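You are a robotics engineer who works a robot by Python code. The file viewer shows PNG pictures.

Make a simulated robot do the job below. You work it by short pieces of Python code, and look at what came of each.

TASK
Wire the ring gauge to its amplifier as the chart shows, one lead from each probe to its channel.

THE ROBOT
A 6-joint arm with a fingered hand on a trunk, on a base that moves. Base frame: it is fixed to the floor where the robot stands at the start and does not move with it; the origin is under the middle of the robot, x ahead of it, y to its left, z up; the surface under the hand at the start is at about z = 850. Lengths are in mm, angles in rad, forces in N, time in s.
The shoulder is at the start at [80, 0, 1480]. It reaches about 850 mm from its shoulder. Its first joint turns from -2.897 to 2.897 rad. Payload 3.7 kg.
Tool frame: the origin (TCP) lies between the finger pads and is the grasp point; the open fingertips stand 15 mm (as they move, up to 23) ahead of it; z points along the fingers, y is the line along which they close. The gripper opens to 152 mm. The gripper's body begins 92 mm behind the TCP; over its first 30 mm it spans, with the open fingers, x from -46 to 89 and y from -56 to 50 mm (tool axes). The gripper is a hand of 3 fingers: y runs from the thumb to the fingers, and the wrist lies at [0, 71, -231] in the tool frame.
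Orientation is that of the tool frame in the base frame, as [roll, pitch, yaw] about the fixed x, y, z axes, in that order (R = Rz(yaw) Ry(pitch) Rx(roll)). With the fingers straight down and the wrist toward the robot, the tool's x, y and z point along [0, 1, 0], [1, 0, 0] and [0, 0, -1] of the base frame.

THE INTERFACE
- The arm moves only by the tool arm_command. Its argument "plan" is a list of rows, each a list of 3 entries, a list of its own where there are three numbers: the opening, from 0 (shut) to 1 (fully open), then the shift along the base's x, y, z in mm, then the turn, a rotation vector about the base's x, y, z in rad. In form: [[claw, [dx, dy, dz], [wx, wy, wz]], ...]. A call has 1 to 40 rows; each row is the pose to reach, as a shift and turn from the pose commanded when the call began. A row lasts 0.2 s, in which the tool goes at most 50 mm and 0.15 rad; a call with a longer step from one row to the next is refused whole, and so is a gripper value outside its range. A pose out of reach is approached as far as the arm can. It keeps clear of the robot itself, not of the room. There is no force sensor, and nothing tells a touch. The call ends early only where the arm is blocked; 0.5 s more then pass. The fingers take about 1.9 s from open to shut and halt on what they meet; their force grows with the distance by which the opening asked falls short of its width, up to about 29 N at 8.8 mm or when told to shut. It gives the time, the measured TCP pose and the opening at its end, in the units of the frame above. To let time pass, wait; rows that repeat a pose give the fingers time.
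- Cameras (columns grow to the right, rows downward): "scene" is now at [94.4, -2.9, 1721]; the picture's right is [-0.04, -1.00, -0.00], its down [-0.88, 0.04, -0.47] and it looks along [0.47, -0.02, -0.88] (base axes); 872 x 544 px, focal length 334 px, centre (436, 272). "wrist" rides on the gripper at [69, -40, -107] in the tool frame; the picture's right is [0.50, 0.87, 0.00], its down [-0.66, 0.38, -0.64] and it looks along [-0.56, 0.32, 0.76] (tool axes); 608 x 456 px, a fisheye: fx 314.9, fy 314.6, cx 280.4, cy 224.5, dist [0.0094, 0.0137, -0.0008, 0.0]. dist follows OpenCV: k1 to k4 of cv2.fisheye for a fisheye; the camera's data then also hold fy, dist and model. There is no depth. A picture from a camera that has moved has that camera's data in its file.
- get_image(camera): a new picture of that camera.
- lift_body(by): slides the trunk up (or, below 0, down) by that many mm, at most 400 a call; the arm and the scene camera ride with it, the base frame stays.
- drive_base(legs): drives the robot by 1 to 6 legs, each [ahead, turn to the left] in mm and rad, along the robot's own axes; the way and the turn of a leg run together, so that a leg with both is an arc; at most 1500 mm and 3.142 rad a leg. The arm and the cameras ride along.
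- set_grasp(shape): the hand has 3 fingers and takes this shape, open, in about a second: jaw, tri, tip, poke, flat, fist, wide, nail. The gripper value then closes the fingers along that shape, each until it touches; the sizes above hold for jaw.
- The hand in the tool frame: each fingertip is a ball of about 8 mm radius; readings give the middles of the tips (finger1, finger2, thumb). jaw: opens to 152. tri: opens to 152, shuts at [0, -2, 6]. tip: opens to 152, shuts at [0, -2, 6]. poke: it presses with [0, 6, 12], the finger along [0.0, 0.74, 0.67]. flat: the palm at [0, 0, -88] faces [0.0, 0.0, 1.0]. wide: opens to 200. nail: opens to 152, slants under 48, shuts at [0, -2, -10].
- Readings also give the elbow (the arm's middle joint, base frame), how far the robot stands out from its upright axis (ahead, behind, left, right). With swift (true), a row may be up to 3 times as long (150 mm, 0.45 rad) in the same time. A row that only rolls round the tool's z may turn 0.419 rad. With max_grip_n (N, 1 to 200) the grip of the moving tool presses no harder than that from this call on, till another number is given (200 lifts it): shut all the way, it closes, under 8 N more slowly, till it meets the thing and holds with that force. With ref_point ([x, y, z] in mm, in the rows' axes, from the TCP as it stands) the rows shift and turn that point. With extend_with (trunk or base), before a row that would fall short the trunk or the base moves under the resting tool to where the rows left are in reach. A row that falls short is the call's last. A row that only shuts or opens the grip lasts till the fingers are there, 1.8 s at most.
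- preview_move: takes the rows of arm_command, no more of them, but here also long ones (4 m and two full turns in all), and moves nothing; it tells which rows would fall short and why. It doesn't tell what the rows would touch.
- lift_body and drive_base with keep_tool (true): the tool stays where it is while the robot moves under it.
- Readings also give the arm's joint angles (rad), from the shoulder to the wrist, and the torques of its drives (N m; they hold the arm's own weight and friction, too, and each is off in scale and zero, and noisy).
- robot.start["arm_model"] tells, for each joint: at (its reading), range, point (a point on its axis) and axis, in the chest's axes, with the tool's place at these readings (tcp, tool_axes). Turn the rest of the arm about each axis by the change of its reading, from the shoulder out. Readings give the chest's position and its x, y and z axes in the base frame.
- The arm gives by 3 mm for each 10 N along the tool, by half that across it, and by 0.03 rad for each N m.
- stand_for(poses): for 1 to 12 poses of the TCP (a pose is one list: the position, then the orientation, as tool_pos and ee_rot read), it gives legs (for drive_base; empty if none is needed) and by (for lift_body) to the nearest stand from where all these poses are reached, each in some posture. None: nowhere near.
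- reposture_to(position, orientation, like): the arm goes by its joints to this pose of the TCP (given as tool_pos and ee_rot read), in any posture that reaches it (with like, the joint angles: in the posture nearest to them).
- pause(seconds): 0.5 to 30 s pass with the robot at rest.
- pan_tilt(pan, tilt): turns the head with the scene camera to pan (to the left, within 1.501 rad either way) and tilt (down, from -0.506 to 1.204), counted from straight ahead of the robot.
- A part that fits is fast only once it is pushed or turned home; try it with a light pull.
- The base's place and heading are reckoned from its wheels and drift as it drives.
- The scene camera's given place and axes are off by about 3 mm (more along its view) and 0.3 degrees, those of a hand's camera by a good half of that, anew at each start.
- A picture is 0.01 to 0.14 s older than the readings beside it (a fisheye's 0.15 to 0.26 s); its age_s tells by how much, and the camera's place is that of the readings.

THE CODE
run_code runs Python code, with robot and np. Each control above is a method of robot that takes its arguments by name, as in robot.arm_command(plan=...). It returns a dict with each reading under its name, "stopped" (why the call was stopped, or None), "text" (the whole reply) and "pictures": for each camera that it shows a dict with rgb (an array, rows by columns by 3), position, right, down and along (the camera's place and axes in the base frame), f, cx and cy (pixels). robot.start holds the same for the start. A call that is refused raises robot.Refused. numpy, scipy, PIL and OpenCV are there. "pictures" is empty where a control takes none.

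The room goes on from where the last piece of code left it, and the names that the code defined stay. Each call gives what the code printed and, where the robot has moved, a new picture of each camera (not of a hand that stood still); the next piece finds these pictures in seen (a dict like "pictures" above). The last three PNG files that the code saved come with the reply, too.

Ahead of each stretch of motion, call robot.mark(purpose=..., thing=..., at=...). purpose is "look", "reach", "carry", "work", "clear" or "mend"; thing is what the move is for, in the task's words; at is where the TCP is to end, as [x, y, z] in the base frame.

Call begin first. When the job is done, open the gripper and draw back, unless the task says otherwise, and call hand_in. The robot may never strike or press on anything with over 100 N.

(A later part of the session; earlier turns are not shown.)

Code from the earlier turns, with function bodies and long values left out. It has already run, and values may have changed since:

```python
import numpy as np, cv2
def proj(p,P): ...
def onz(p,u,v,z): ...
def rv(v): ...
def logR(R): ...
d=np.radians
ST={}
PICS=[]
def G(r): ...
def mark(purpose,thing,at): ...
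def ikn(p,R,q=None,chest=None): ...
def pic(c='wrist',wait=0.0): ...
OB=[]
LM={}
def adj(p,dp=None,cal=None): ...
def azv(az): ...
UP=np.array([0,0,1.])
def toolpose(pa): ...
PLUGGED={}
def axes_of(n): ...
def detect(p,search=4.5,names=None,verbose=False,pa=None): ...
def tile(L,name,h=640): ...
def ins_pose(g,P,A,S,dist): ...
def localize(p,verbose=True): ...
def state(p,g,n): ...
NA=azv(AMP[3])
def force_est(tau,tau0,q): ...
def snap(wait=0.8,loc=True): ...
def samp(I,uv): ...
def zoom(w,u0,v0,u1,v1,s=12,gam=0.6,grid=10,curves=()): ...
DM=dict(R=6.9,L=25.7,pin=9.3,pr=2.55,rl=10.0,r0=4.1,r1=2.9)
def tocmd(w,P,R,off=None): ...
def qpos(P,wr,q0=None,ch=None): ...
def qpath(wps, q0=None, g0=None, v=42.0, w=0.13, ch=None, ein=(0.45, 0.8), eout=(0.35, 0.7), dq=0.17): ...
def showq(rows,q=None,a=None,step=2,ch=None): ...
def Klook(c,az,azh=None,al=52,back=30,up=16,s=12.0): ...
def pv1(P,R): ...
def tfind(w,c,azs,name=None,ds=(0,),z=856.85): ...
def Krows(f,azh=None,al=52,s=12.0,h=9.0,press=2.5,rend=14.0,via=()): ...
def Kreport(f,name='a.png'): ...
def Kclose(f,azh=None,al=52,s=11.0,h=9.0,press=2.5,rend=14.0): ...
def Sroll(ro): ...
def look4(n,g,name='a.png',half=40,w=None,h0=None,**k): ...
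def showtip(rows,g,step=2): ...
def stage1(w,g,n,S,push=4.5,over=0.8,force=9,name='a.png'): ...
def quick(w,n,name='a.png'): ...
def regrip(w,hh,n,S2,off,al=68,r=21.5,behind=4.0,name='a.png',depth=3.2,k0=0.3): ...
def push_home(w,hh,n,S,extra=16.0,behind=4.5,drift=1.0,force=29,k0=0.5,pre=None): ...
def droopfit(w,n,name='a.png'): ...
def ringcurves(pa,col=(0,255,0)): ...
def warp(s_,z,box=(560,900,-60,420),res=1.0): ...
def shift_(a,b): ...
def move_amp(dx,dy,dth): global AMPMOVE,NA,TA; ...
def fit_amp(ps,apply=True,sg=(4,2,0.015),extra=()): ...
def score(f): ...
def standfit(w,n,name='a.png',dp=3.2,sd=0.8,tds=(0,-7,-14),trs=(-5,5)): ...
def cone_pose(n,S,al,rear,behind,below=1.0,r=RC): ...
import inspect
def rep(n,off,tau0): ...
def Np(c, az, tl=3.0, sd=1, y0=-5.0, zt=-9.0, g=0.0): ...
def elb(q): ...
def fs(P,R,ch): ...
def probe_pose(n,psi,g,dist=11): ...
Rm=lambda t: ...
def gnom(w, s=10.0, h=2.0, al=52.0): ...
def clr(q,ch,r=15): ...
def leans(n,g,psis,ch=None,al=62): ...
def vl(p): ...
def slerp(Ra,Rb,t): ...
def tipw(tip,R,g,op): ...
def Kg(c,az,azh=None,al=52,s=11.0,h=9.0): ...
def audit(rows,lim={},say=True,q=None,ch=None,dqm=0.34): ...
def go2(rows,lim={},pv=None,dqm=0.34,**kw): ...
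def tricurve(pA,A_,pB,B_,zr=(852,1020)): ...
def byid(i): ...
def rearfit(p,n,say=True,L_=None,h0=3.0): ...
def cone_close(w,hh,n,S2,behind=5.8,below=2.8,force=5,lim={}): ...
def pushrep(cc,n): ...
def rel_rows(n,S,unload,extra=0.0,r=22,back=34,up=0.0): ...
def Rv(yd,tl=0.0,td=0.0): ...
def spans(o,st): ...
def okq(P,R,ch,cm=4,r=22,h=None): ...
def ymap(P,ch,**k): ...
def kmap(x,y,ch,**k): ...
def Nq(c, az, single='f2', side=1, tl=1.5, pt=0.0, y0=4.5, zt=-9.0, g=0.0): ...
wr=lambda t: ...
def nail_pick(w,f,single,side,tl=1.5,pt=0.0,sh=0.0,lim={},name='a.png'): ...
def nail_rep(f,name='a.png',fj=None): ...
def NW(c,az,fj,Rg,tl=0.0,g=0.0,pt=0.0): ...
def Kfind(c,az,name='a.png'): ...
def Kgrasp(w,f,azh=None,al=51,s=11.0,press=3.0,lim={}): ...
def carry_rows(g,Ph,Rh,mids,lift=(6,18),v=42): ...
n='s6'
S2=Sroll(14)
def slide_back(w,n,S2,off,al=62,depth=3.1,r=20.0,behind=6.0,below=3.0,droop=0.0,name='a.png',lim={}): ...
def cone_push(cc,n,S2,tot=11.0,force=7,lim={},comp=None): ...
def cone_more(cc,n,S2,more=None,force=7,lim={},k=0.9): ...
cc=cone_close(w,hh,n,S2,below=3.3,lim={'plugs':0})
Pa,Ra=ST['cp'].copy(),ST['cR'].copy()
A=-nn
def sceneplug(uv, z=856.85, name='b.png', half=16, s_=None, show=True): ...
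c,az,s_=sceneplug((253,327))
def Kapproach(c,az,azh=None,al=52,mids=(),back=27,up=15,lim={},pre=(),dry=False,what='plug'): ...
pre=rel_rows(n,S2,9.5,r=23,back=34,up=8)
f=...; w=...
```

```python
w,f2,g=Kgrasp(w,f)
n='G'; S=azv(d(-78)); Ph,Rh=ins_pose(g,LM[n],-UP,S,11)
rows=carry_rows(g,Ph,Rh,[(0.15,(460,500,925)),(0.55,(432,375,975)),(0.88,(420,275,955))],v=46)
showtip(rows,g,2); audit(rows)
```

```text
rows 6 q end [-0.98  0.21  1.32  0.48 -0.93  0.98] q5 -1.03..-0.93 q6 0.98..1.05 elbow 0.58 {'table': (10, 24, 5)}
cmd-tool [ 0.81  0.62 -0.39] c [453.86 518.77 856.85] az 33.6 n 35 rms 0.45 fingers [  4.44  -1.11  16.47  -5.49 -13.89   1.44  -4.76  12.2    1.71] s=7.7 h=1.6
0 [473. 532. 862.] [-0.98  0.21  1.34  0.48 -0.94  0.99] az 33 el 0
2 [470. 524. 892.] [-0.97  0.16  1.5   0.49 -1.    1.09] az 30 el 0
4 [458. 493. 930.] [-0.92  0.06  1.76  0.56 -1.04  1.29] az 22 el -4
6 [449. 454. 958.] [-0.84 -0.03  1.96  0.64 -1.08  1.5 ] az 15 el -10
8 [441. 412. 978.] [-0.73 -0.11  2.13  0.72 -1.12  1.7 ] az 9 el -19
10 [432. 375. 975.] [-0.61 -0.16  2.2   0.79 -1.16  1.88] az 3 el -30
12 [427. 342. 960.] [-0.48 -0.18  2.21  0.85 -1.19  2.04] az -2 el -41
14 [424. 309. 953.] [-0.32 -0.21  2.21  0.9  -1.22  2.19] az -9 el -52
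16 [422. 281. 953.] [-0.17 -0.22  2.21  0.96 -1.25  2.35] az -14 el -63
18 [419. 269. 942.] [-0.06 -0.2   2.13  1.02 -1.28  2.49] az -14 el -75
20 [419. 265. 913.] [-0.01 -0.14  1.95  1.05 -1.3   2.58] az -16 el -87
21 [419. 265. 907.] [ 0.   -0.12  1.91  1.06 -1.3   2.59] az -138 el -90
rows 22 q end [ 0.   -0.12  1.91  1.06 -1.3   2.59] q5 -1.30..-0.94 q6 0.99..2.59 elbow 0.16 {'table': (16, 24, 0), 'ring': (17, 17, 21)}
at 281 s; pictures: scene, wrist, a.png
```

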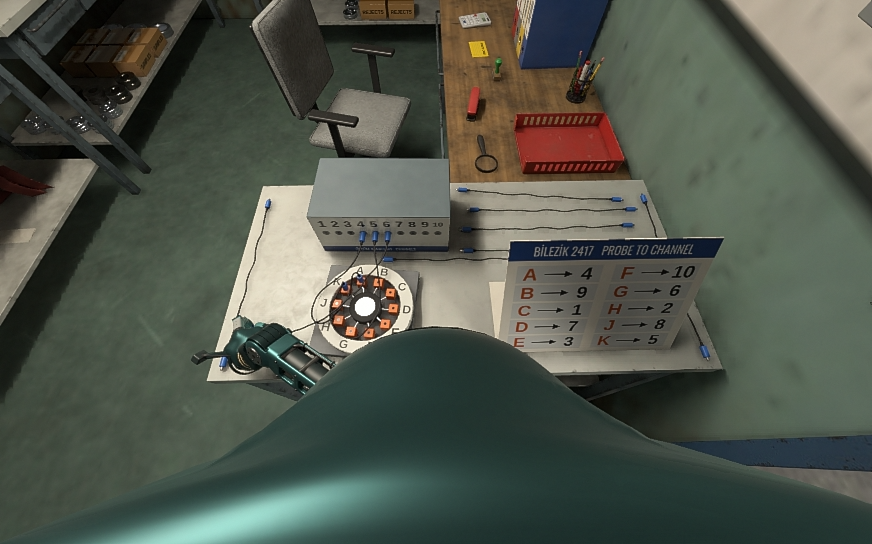

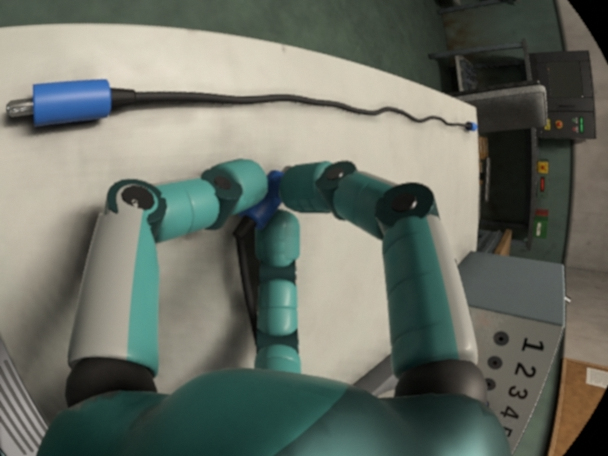

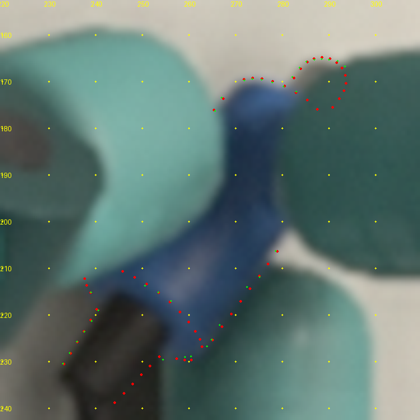

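```python
mark('carry','plug to probe G',Ph)
go2(rows,max_grip_n=8)
w,g=look4(n,g)
```

```text
rows 22 q end [ 0.   -0.12  1.91  1.06 -1.3   2.59] q5 -1.30..-0.94 q6 0.99..2.59 elbow 0.16 {'table': (16, 24, 0), 'ring': (17, 17, 21)}
no landmarks
c [-6.02 -3.64 11.35] a [0.53 0.29 0.8 ] tip [ 5.88  2.85 29.19] rms 0.48 41 alpha 52.8 fing [  5.14  -0.93  19.93  -5.21 -13.02   4.05  -5.33  12.05   2.92]
   sd [0.8 1.2]
tip: depth -6.25  right -3.25  down/near 1.75 | tilt -1.5 0.4 deg | cmd-tool [ 0.94 -0.36  3.22]
at 286 s; pictures: scene, wrist, a.png
```

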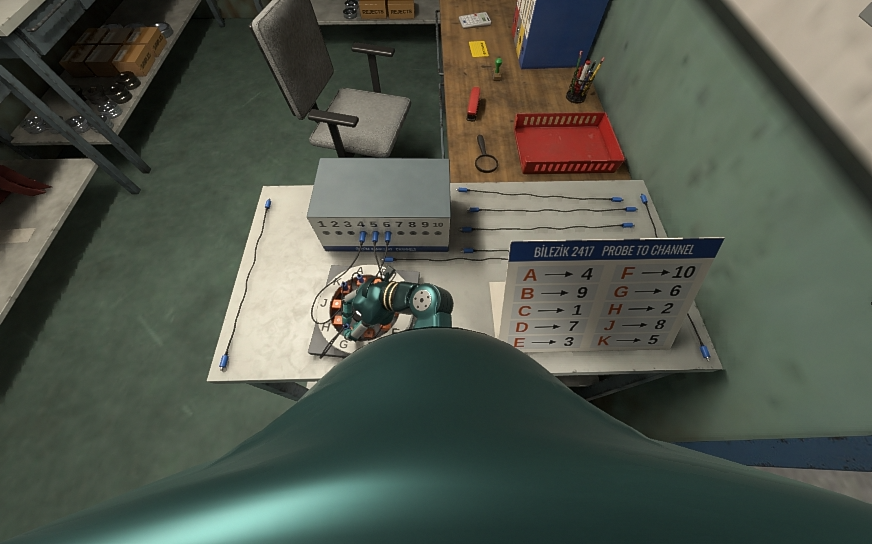

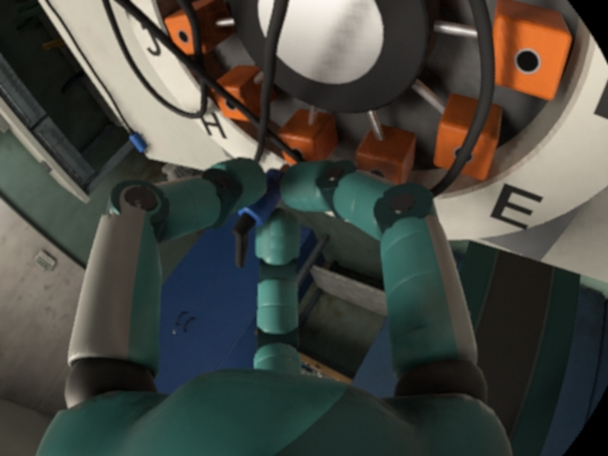

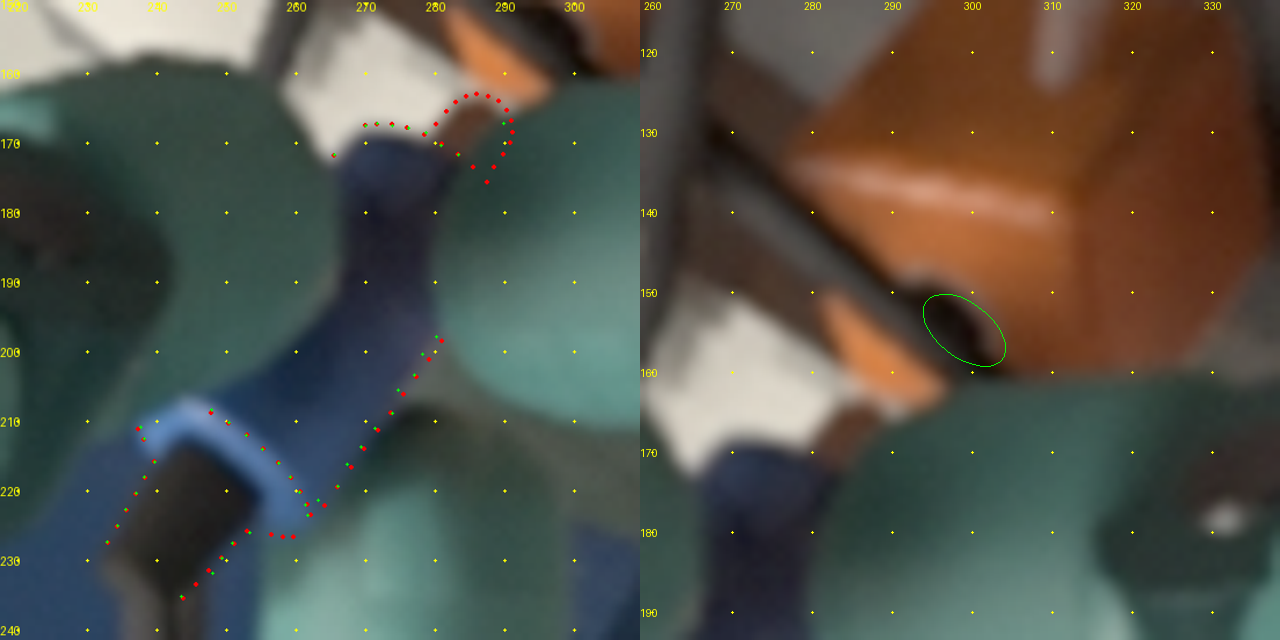

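```python
L_=[]; th=np.linspace(0,2*np.pi,30)
for k in 'DJHGF':
    m=proj(w,LM[k]); ax,ay,nn=axes_of(k); L_.append(zoom(w,m[0]-16,m[1]-16,m[0]+16,m[1]+16,s=10,gam=0.8,grid=5,curves=[(proj(adj(w),[LM[k]+3*(ax*np.cos(t)+ay*np.sin(t)) for t in th]),(0,255,0))]))
tile(L_,'a.png',h=320)
```

```text
at 286 s; pictures: a.png
```

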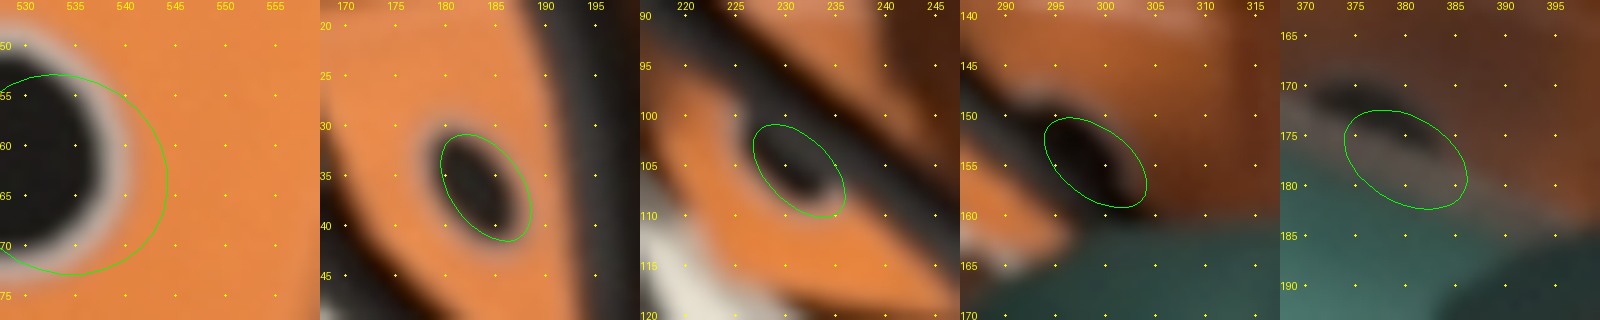

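```python
def manual(w,obs,sg=0.5):
    for k,uv in obs.items():
        OB[:]=[a for a in OB if not(a[0] is w and a[1]==k)]+[(w,k,uv[0],uv[1],sg)]
    localize(w)
print(detect(w,verbose=True))
manual(w,{'D':(527.3,60.8),'J':(183.1,36.3),'H':(229.9,104.5),'G':(297.3,153.2),'F':(378.0,175.0)},0.4)
print([o[1:] for o in detect(w,verbose=True)])
state(w,g,n);
```

```text
D False 1.81 [-1.97 -0.39] 0.71
E False 0.62 [-1.57 -0.93] 0.79
F False 0.28 [-0.65 -3.5 ] 0.67
G False 0.67 [-1.55 -0.44] 0.62
H False 0.59 [-0.28 -1.01] 0.54
J False 1.01 [-0.88 -0.22] 0.92
[]
loc ['D', 'J', 'H', 'G', 'F'] [ 0.08 -1.72  0.9 ] [-0.7  1.5 -0.1] res [0.26 0.11 0.25 0.16 0.76]
D False 1.8 [-0.14  0.08] 0.71
E False 0.61 [0.02 0.07] 0.79
F False 0.28 [ 0.5  -2.35] 0.67
G False 0.67 [-0.76  0.52] 0.62
H False 0.59 [ 0.18 -0.34] 0.54
J False 1.02 [-0.29 -0.02] 0.92
[]
tip: depth -7.22  right -1.47  down/near 1.79 | tilt -1.5 0.5 deg | cmd-tool [0.94 1.4  2.25]
at 286 s; pictures: none, as the robot has not moved
```

```python
_src=inspect.getsource(detect).replace("ok=good.mean()>0.93 and sc>0.1 and","ok=((good.mean()>0.93 and sc>0.1) or (good.mean()>0.68 and sc>0.85)) and")
exec(_src)
g['h']=3.0
w,gg,hh,off=stage1(w,g,n,S,push=5.0,over=0.8)
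```

```text
ray [-0.58  0.6  -0.55] turn [-1.5 -0.5  0.1]
rows 6 q end [-0.01 -0.13  1.89  1.04 -1.27  2.56] min q5 -1.31 min q3 1.89 {'amp': (124, 34, 0), 'chart': (132, 13, 0), 'gauge': (27, 17, 5), 'wall': (639, 6, 0), 'table': (58, 19, 5), 'ring': (3, 17, 5), 'plugs': (62, 24, 5)}
t 287.7 p [420.9, 253.0, 918.5] e [-2.792, 0.559, -0.744] gap 16.4 tips [[7.7, 4.1, 3.6], [-13.3, 7.6, 4.7], [-0.2, -14.0, 4.8]] 
  q [-0.003, -0.131, 0.0, 1.885, 1.04, -1.276, 2.557] tau [0.71, 6.18, -0.81, 4.57, 0.19, 0.24, -0.01] chest [63.9, 83.7, 1410.4] stop None
  err [-0.81 -1.79 -0.2 ] [ 0.  0. -0.]
loc ['D', 'E', 'J'] [-0.29  0.21 -0.58] [-0.1 -0.6 -1.4] res [0.23 0.59 0.21]
force [-0.17 -0.65 -3.  ] lag [ 1.92 -0.24 -0.43]
c [-11.08  -5.1    7.26] a [-0.23  0.31  0.92] tip [-16.25   1.78  27.93] rms 0.99 19 alpha 67.4 fing [ -4.88  -0.48  20.65   2.06 -12.25   4.29  -7.51  11.12   4.84]
   sd [ 2.6 10.8]
tip: depth -8.03  right -12.77  down/near 13.76 | tilt -28.7 29.1 deg | cmd-tool [1.38 1.64 0.32]
G: tip depth 0.2 right -1.3 down 1.3; tilt right -30.0 down 30.6; rms 9.00 n 0 None
at 288 s; pictures: scene, wrist, a.png
```

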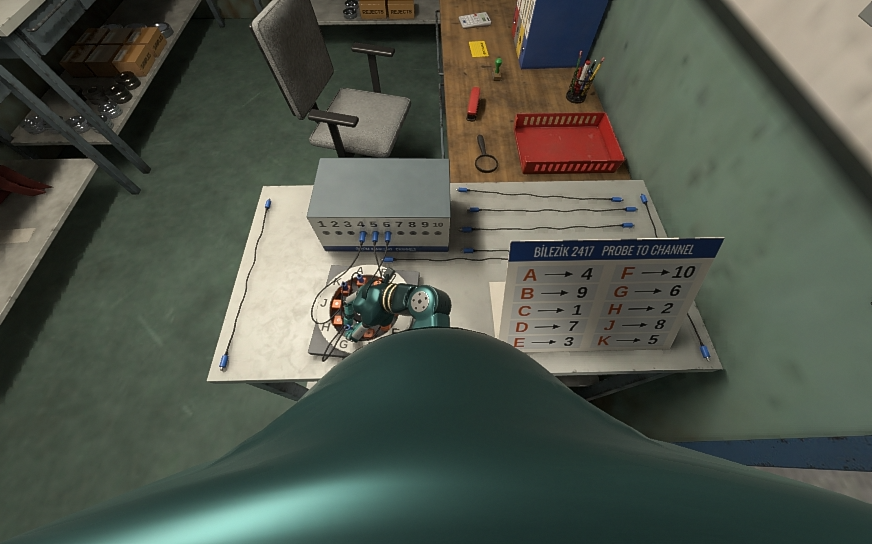

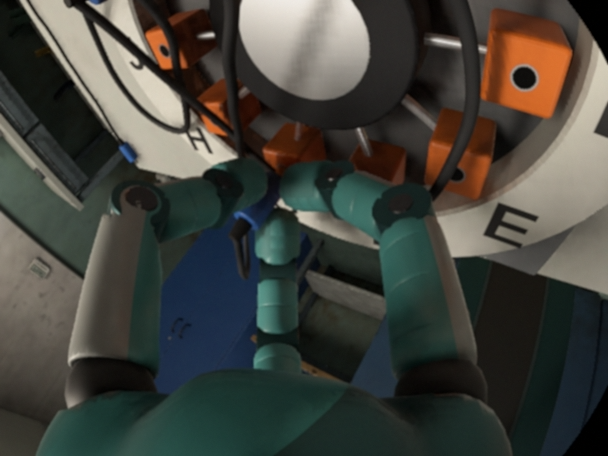

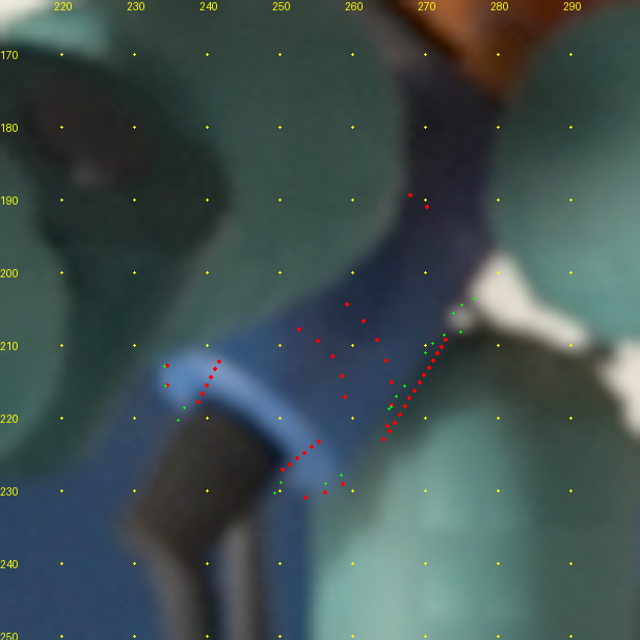

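```python
L_=[]; f_=rearfit(w,n,L_=L_,h0=3.3)
ax,ay,nn=axes_of(n); m=proj(adj(w),LM[n]); th=np.linspace(0,2*np.pi,30)
L_.append(zoom(w,m[0]-40,m[1]-40,m[0]+40,m[1]+40,s=8,gam=0.5,curves=[(proj(adj(w),[LM[n]+3*(ax*np.cos(t)+ay*np.sin(t)) for t in th]),(0,255,0))])); tile(L_,'a.png')
```

```text
c [-7.85 -4.03  9.65] a [0.55 0.31 0.77] tip [ 4.5   2.92 27.  ] rms 0.34 28 alpha 50.8 fing [  6.41   0.69  17.4   -3.23 -12.77   3.98  -2.63  12.48   4.33]
tip: depth 2.60  right 0.31  down/near 1.58 | tilt 2.1 0.2 deg | cmd-tool [1.38 1.64 0.32]
at 288 s; pictures: a.png
```

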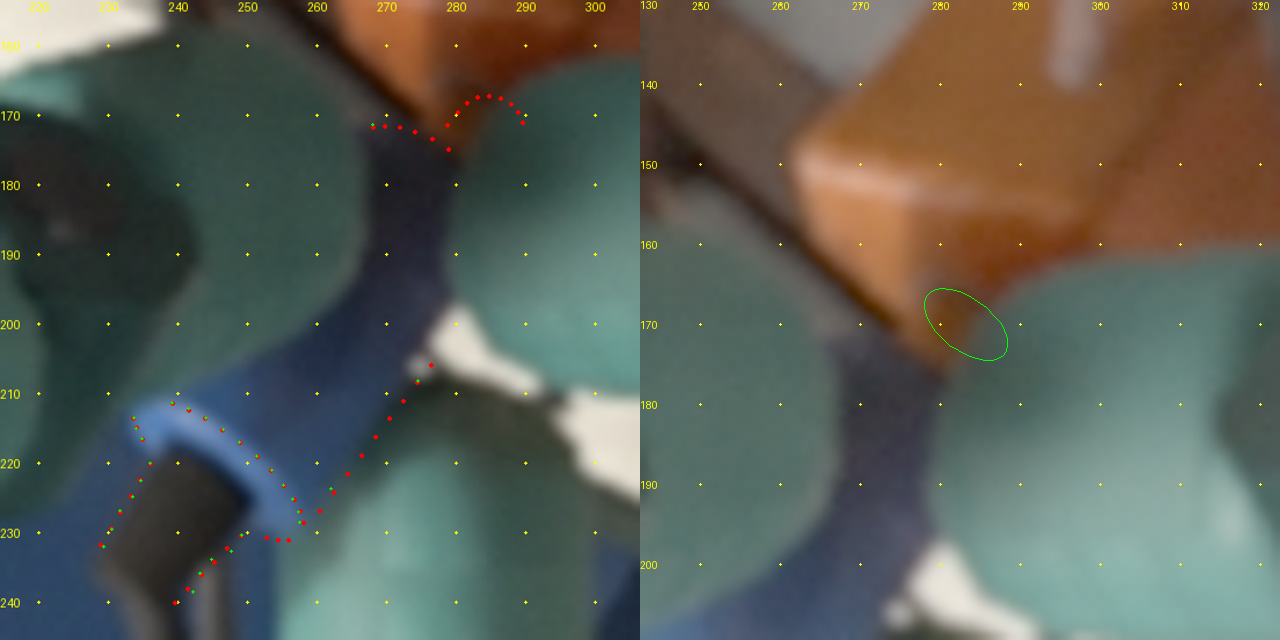

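```python
tau0=ST['r']['joint torques']; Pa,Ra=ST['cp'].copy(),ST['cR'].copy()
go2([(Pa-UP*1.5-ay*0.4,Ra,ST['cg']),(Pa-UP*2.8-ay*0.6,Ra,ST['cg'])],lim={'ring':-4},max_grip_n=11)
w=snap(); tp,tR=toolpose(adj(w)); print('dF',force_est(ST['r']['joint torques'],tau0,ST['q']),'lag',(ST['cp']-tp-off)@np.stack([-nn,ax,ay],1))
L_=[]; f_=rearfit(w,n,L_=L_,h0=3.8); tile(L_,'a.png',h=420)
```

```text
rows 2 q end [-0.01 -0.13  1.87  1.04 -1.27  2.55] q5 -1.27..-1.27 q6 2.55..2.56 elbow 0.25 {'gauge': (24, 17, 1), 'ring': (0, 17, 1)}
dF [ 0.51  0.39 -2.44] lag [ 3.15 -0.49  0.6 ]
c [-7.6  -4.32  9.09] a [0.54 0.32 0.78] tip [ 4.41  2.81 26.6 ] rms 0.36 26 alpha 51.4 fing [ -0.25   0.22  13.78  -1.94 -11.99   3.53  -2.46  12.07   3.9 ]
tip: depth 3.74  right 0.59  down/near -0.21 | tilt 1.4 1.0 deg | cmd-tool [ 0.34  1.89 -0.91]
at 289 s; pictures: scene, wrist, a.png
```

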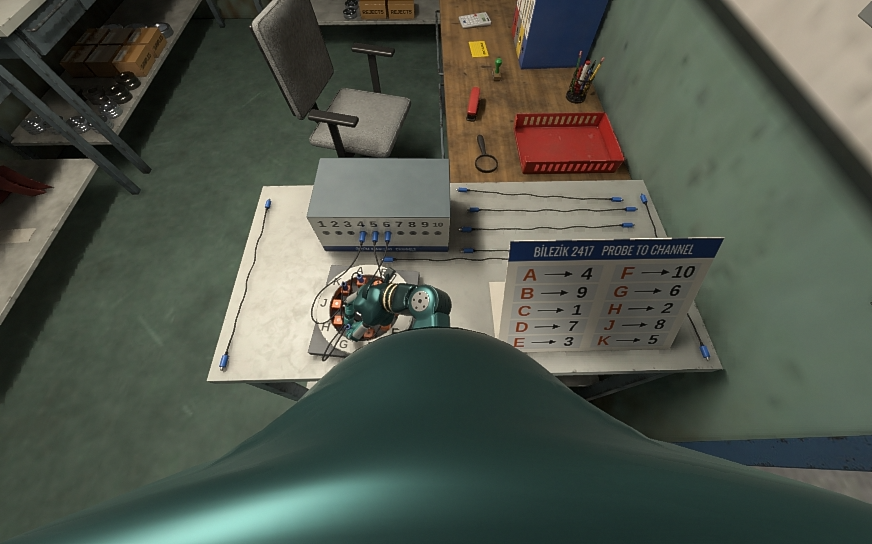

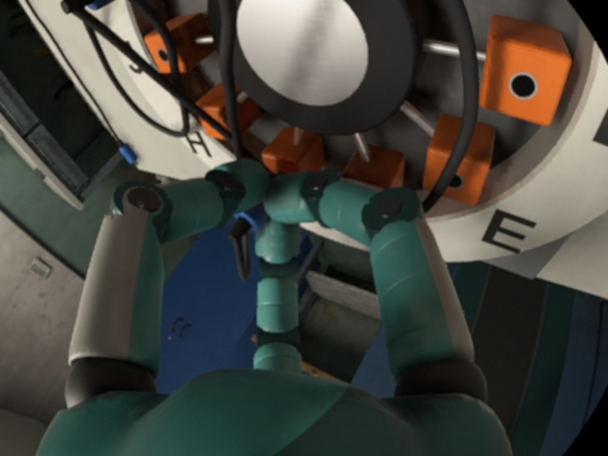

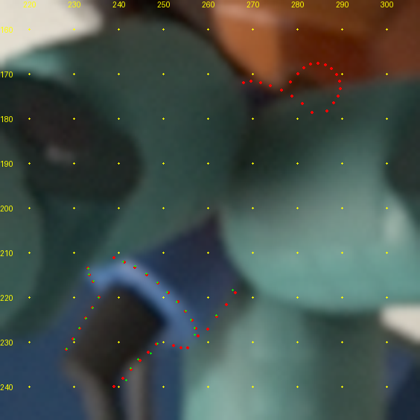

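```python
Pa,Ra=ST['cp'].copy(),ST['cR'].copy()
go2([(Pa-UP*2.5+ay*0.3,Ra,ST['cg']),(Pa-UP*5+ay*0.6,Ra,ST['cg']),(Pa-UP*7+ay*0.8,Ra,ST['cg'])],lim={'ring':-9},max_grip_n=13)
w=snap(); tp,tR=toolpose(adj(w)); print('dF',force_est(ST['r']['joint torques'],tau0,ST['q']),'lag',(ST['cp']-tp-off)@np.stack([-nn,ax,ay],1),w['tips'].ravel())
L_=[]; f_=rearfit(w,n,L_=L_,h0=3.8); tile(L_,'a.png',h=420)
```

```text
rows 3 q end [-0.01 -0.13  1.85  1.05 -1.26  2.52] q5 -1.27..-1.26 q6 2.52..2.54 elbow 0.25 {'gauge': (17, 17, 2), 'ring': (-7, 17, 2)}
dF [ 0.08  3.03 -8.15] lag [ 6.25 -0.95  1.57] [  1.9   1.2  -0.7 -12.7   6.6   3.6  -0.4 -13.    3.2]
c [-9.01 -4.56  6.28] a [0.5  0.38 0.78] tip [ 2.27  3.9  23.67] rms 0.34 24 alpha 51.0 fing [  2.26   0.64  13.98   0.28 -11.52   3.54  -1.24  11.55   4.45]
tip: depth 4.48  right 2.12  down/near 1.30 | tilt 2.3 4.5 deg | cmd-tool [-0.62  2.35 -4.01]
at 290 s; pictures: scene, wrist, a.png
```

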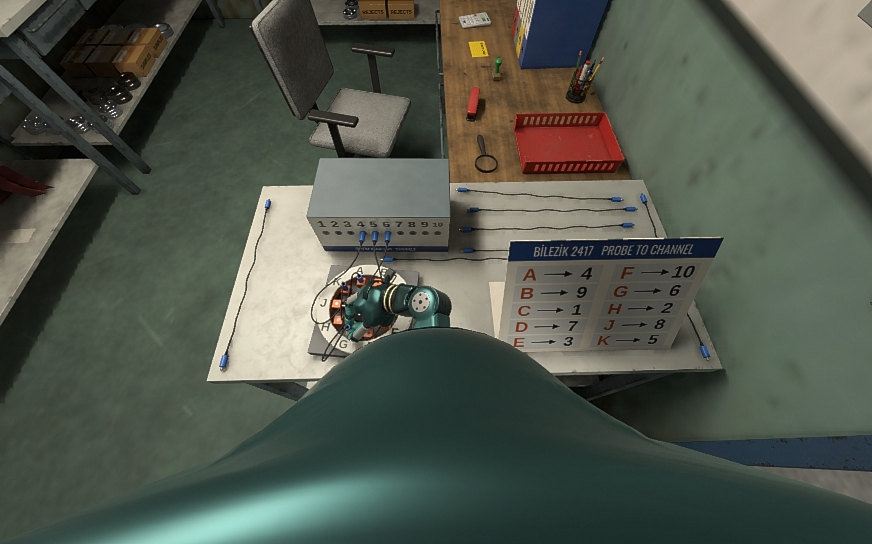

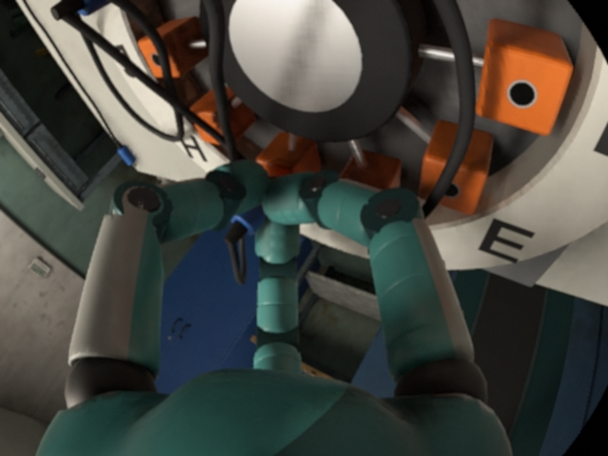

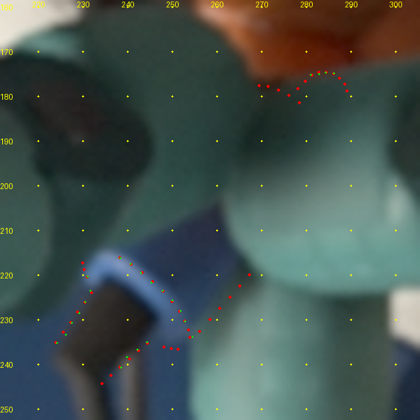

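```python
def slide_back(w,n,S2,off,al=62,depth=3.4,r=23.0,behind=6.0,below=3.0,droop=0.0,name='a.png',lim={}):
    ax,ay,nn=axes_of(n); A=-nn
    rear=LM[n]+A*(depth-DM['pin']-DM['L'])-UP*droop
    P,R=cone_pose(n,S2,al,rear,behind+0.7,below,12.1); Pc,Rc=tocmd(w,P,R,off)
    Pa,Ra=ST['cp'].copy(),ST['cR'].copy(); m_=w['tips'][1:].mean(0); unl=max(0,(Pa-toolpose(adj(w))[0]-off)@A-2.8); piv=Pa+Ra@m_-A*unl
    al0=np.arcsin(Ra[:,2]@A); ax_=np.cross(Ra[:,2],A); ax_/=np.linalg.norm(ax_); da=min(max(0,d(al)-al0),0.26)
    rows=[]
    for k,r_ in ((0.5,17.5),(1.0,20.5)):
        R1=rv(ax_*da*k)@Ra; rows.append((piv-A*0.3*k-R1@m_,R1,G(r_)))
    P1,R1=rows[-1][:2]; dR=logR(Rc@R1.T); D=Pc-P1; m=max(2,int(np.ceil(np.linalg.norm(dR)/0.135)))
    rows+=[(P1+D*min(1,(k+1.0)/m),rv(dR*((k+1)/m)**1.5)@R1,G(r)) if np.linalg.norm(dR)/m<0.1 else (P1+D*min(1,(k+1.2)/(m+0.2)),rv(dR*(k+1)/m)@R1,G(r)) for k in range(m)]
    mark('work','plug home in '+('channel '+n[1:] if n[0]=='s' else 'probe '+n),Pc+A*8)
    go2(rows,lim={**{'ring':-9,'amp':-9},**lim},pv=False,max_grip_n=12); w=snap(); hh=standfit(w,n,name,dp=depth); print('tips',w['tips'].ravel()); return w,hh
S2=azv(d(-78))
w,hh=slide_back(w,n,S2,off,depth=4.0)
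```

```text
rows 4 q end [-0.16 -0.13  2.05  0.79 -1.28  2.73] q5 -1.28..-1.24 q6 2.59..2.73 elbow 0.25 {'gauge': (20, 17, 0), 'ring': (-4, 17, 0)}
G: tip depth 4.9 right 0.0 down -0.3; tilt right 2.8 down -0.4; rms 0.43 n 51 [0.7 1. ]
cmd-tool [0.74 0.06 0.43] rear off [-1.72 -0.02] fingers from rear (in,right,down) [  2.24  21.14  -3.82 -11.61  -3.97  22.39 -11.05 -11.7  -18.18]
tips [ 17.5  11.    4.7 -21.3  12.1   6.4   0.3 -23.1   6.3]
at 291 s; pictures: scene, wrist, a.png
```

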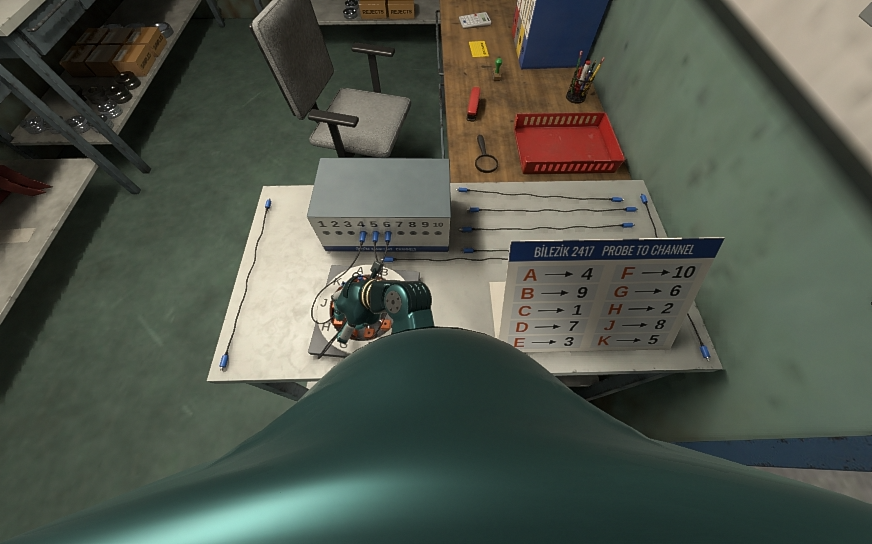

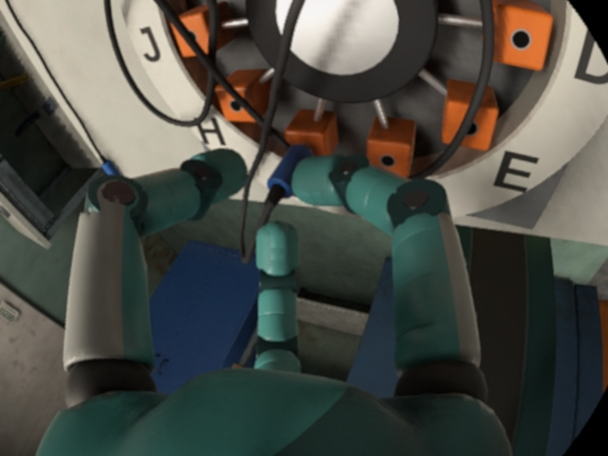

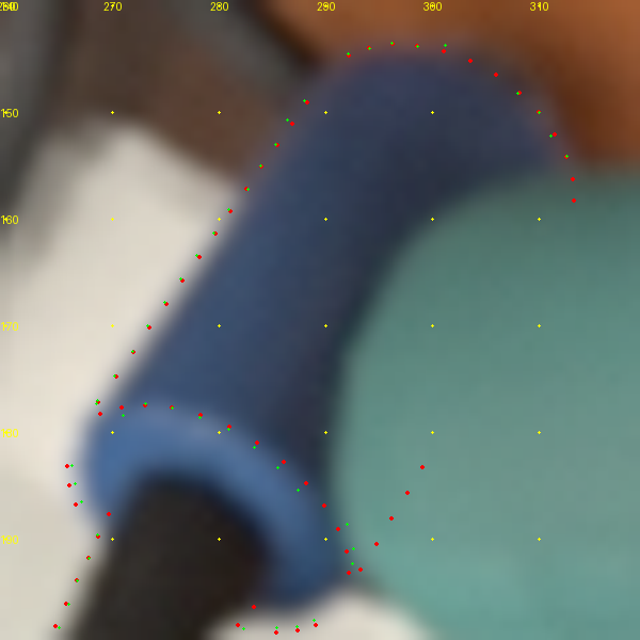

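```python
ws=[p for p in PICS if p.get('model')=='fisheye'][-5:]; print([p['id'] for p in ws])
L_=[]
for p in (ws[0],ws[-1]):
    m=proj(adj(p),LM[n]); L_.append(zoom(p,m[0]-75,m[1]-65,m[0]+65,m[1]+55,s=6,gam=0.55,curves=[(proj(adj(p),[LM[n]+r_*(ax*np.cos(t)+ay*np.sin(t)) for t in th]),(0,255,0)) for r_ in (3,6.85)]))
tile(L_,'a.png',h=660)
s_=pic('scene'); zoom(s_,305,280,405,370,s=9,gam=0.8,grid=10,curves=[(proj(s_,[LM[n],LM[n]+UP*36]),(0,255,0))]).save('b.png')
```

```text
['P148', 'P149', 'P150', 'P151', 'P152']
at 291 s; pictures: a.png, b.png
```

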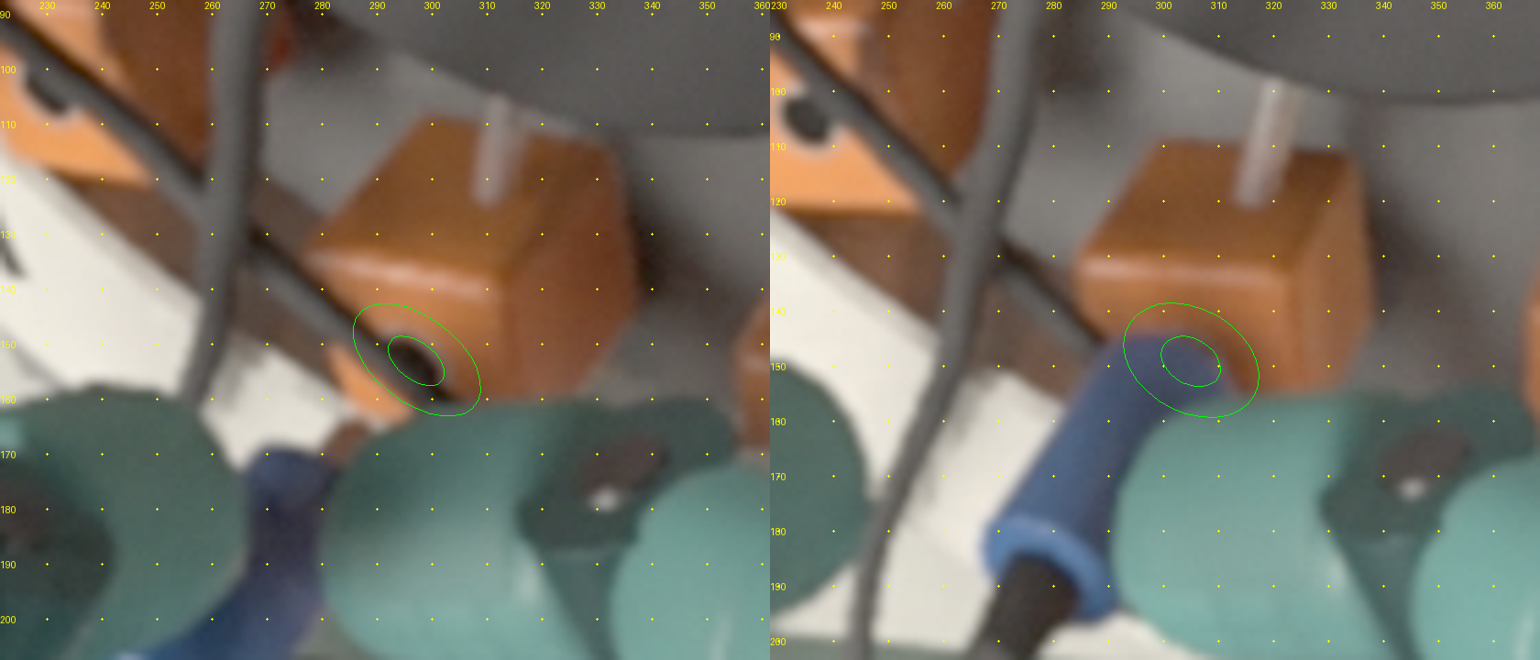

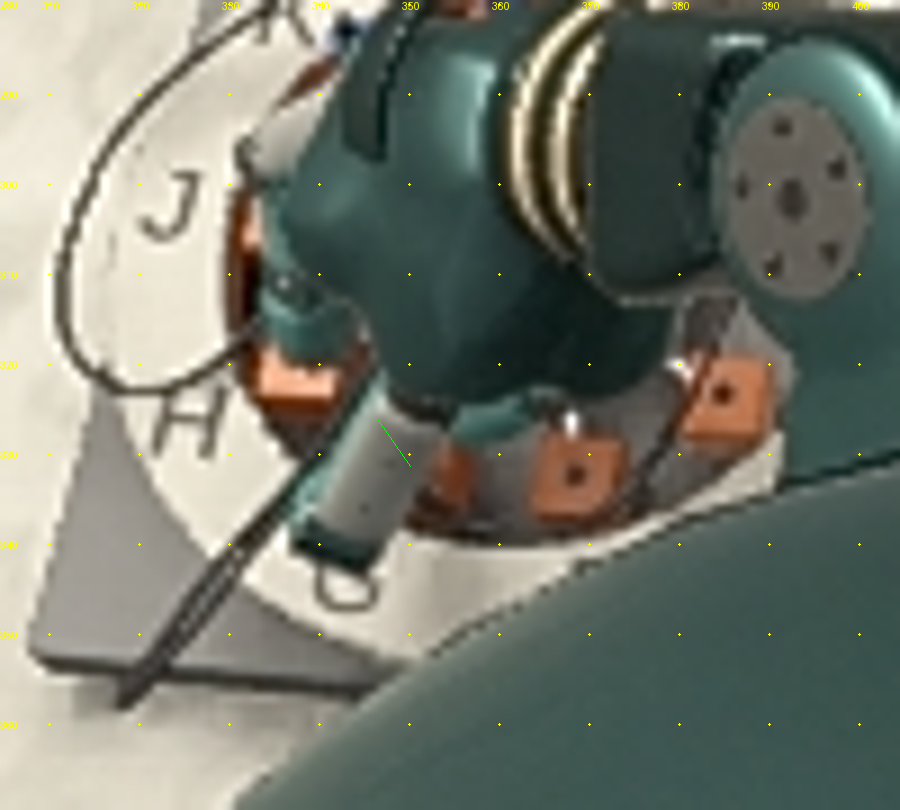

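```python
def linedist(p,pts,n,zs=(2.2,4,6,9)):
    for z in zs:
        X=np.array([onz(adj(p),*u,LM[n][2]+z) for u in pts])-LM[n]; t=X[-1]-X[0]; t/=np.linalg.norm(t); c=X[-1]-t*(X[-1]@t); print('  z',z,'nearest',np.round(c[:2],1),'dist %.1f'%np.hypot(*c[:2]),'dir',np.round(t[:2],2))
def ridge(p,u0,u1,m=9,half=9):
    im=p['rgb'].astype(float); u0,u1=np.array(u0,float),np.array(u1,float); t=(u1-u0)/np.linalg.norm(u1-u0); nr=np.array([-t[1],t[0]]); o=[]
    for k in np.linspace(0,1,m):
        ss=np.arange(-half,half+.1,0.5); v=samp(im,u0+(u1-u0)*k+ss[:,None]*nr); o.append((np.round(u0+(u1-u0)*k,1),' '.join('%3d'%x for x in (v[:,0]-v[:,2])[::2])))
    return o
for x in ridge(ws[0],(278,141),(298,158),5): print(*x)
for x in ridge(ws[-1],(274,133),(286,145),3): print(*x)
linedist(ws[0],[(270,133.5),(290,151.5)],n); linedist(ws[-1],[(270,129.5),(287,146)],n)
```

```text
[278. 141.]  82  79  75  70  63  53  37  21  10   5   3   4   6  10  14  18  20  20  19
[283.  145.2] 104 106 104  97  86  69  48  28  13   6   5   5   7  11  15  18  20  21  20
[288.  149.5] 125 123 120 115 102  83  59  34  17   9   7  15  37  69  98 113 101  76  47
[293.  153.8] 107  89  66  42  23  13   9   7   6   6   8  19  43  81 118 145 155 149 128
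[298. 158.]  79  66  50  34  21  12   7   5   4   5   7  17  37  64  85  92  82  61  36
[274. 133.]   7   7   7   7  10  12  11  10   7   5   4   4   6  10  15  19  20  19  17
[280. 139.]  82  77  70  56  41  27  18  11   7   6   5   6   8  12  16  20  21  22  21
[286. 145.]  90  85  81  78  73  63  46  27  13   7   6   7  11  17  23  27  29  31  31
  z 2.2 nearest [-0.  0.] dist 0.0 dir [-0.81 -0.58]
  z 4 nearest [ 1.5 -2.1] dist 2.6 dir [-0.81 -0.58]
  z 6 nearest [ 3.2 -4.5] dist 5.5 dir [-0.81 -0.58]
  z 9 nearest [ 5.7 -8. ] dist 9.8 dir [-0.81 -0.58]
  z 2.2 nearest [-2.6  4.7] dist 5.4 dir [-0.87 -0.49]
  z 4 nearest [-1.8  3.2] dist 3.7 dir [-0.87 -0.49]
  z 6 nearest [-0.8  1.5] dist 1.7 dir [-0.87 -0.49]
  z 9 nearest [ 0.6 -1. ] dist 1.1 dir [-0.87 -0.49]
at 291 s; pictures: none, as the robot has not moved
```

```python
tp,tR=toolpose(adj(w)); Pa,Ra=ST['cp'].copy(),ST['cR'].copy(); f1t=np.array([19.9,11.5,6.0]); f1=tp+tR@f1t; print(f1-LM['G'],(w['tips']@tR.T+tp-LM['G']))
Pcone,Rcone=Pa.copy(),Ra.copy()
def at_f1(x,y,z): return (Pa+(LM['G']+[x,y,z]-f1),Ra,G(23))
rows=[at_f1(14,-13,28),at_f1(26,-3.5,24),at_f1(28,-2,13),at_f1(28,-1,9.5),at_f1(27,9,9.5),at_f1(25,20,9.8)]
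mark('mend','cord of lead K, caught under the plug in probe G',rows[-1][0])
go2(rows,lim={'ring':1},max_grip_n=12)
w=snap(); m=proj(adj(w),LM[n])
zoom(w,m[0]-110,m[1]-80,m[0]+70,m[1]+80,s=5,gam=0.55,curves=[(proj(adj(w),[LM[n]+r_*(ax*np.cos(t)+ay*np.sin(t)) for t in th]),(0,255,0)) for r_ in (3,6.85)]).save('a.png')
s_=pic('scene'); zoom(s_,305,280,405,370,s=8,gam=0.8,grid=10).save('b.png')
```

```text
[  4.89 -20.69  25.83] [[  3.84 -19.42  28.06]
 [-22.37   5.69  41.91]
 [ 18.2   13.42  41.35]]
rows 6 q end [-0.28 -0.06  1.92  0.74 -1.15  2.78] q5 -1.28..-1.15 q6 2.72..2.78 elbow 0.29 {'gauge': (28, 17, 3), 'ring': (4, 17, 3)}
at 293 s; pictures: scene, wrist, a.png, b.png
```

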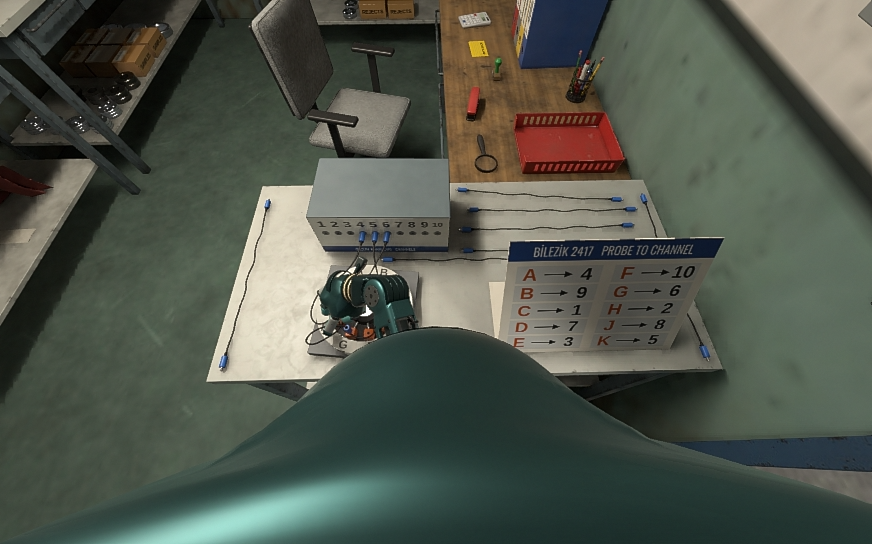

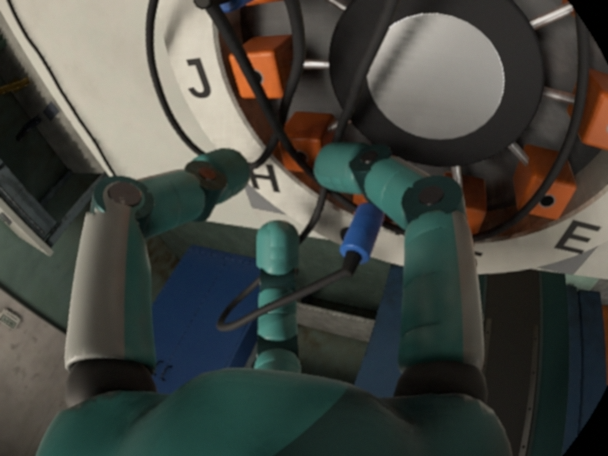

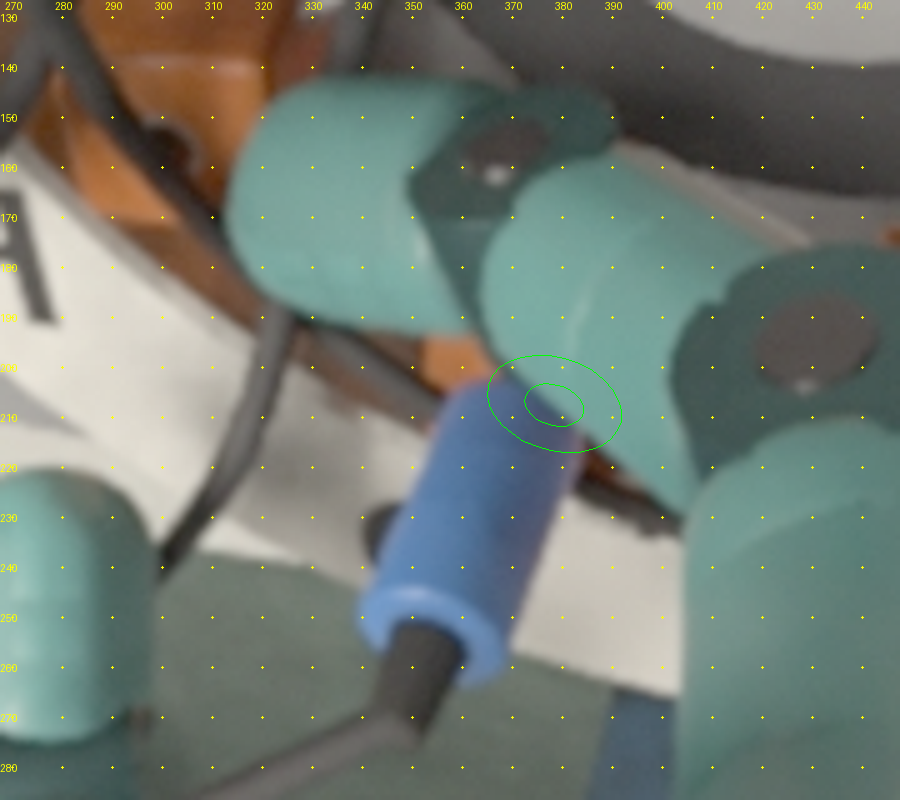

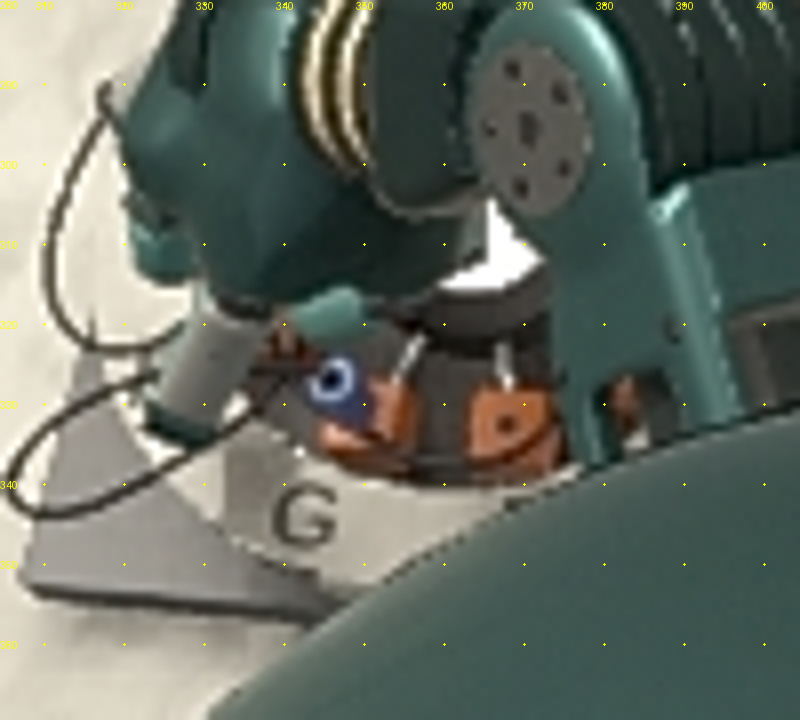

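```python
linedist(w,[(335,197),(402,232)],n,zs=(0.2,2.2,4))
rows=[at_f1(27,14,19),at_f1(26,-2,29),at_f1(15,-13,29),(Pcone-UP*0.8,Rcone,G(23))]
mark('mend','plug in probe G',rows[-1][0])
go2(rows,lim={'ring':1},max_grip_n=12)
w=snap(); hh=standfit(w,n,dp=4.6); m=proj(adj(w),LM[n])
zoom(w,m[0]-75,m[1]-65,m[0]+65,m[1]+55,s=5,gam=0.55,curves=[(proj(adj(w),[LM[n]+r_*(ax*np.cos(t)+ay*np.sin(t)) for t in th]),(0,255,0)) for r_ in (3,6.85)]).save('a.png')
```

```text
z 0.2 nearest [-6.3  4.3] dist 7.6 dir [-0.56 -0.83]
  z 2.2 nearest [-4.4  3. ] dist 5.4 dir [-0.56 -0.83]
  z 4 nearest [-2.7  1.9] dist 3.3 dir [-0.56 -0.83]
rows 4 q end [-0.16 -0.13  2.06  0.79 -1.28  2.73] q5 -1.28..-1.19 q6 2.73..2.80 elbow 0.26 {'ring': (13, 17, 0)}
G: tip depth 5.4 right -0.0 down -0.2; tilt right 2.5 down 0.2; rms 0.44 n 58 [0.6 1. ]
cmd-tool [ 0.95 -0.15  1.29] rear off [-1.55 -0.38] fingers from rear (in,right,down) [  5.19  22.42  -5.25 -10.26  -3.17  22.58 -10.01 -12.03 -17.34]
at 294 s; pictures: scene, wrist, a.png
```

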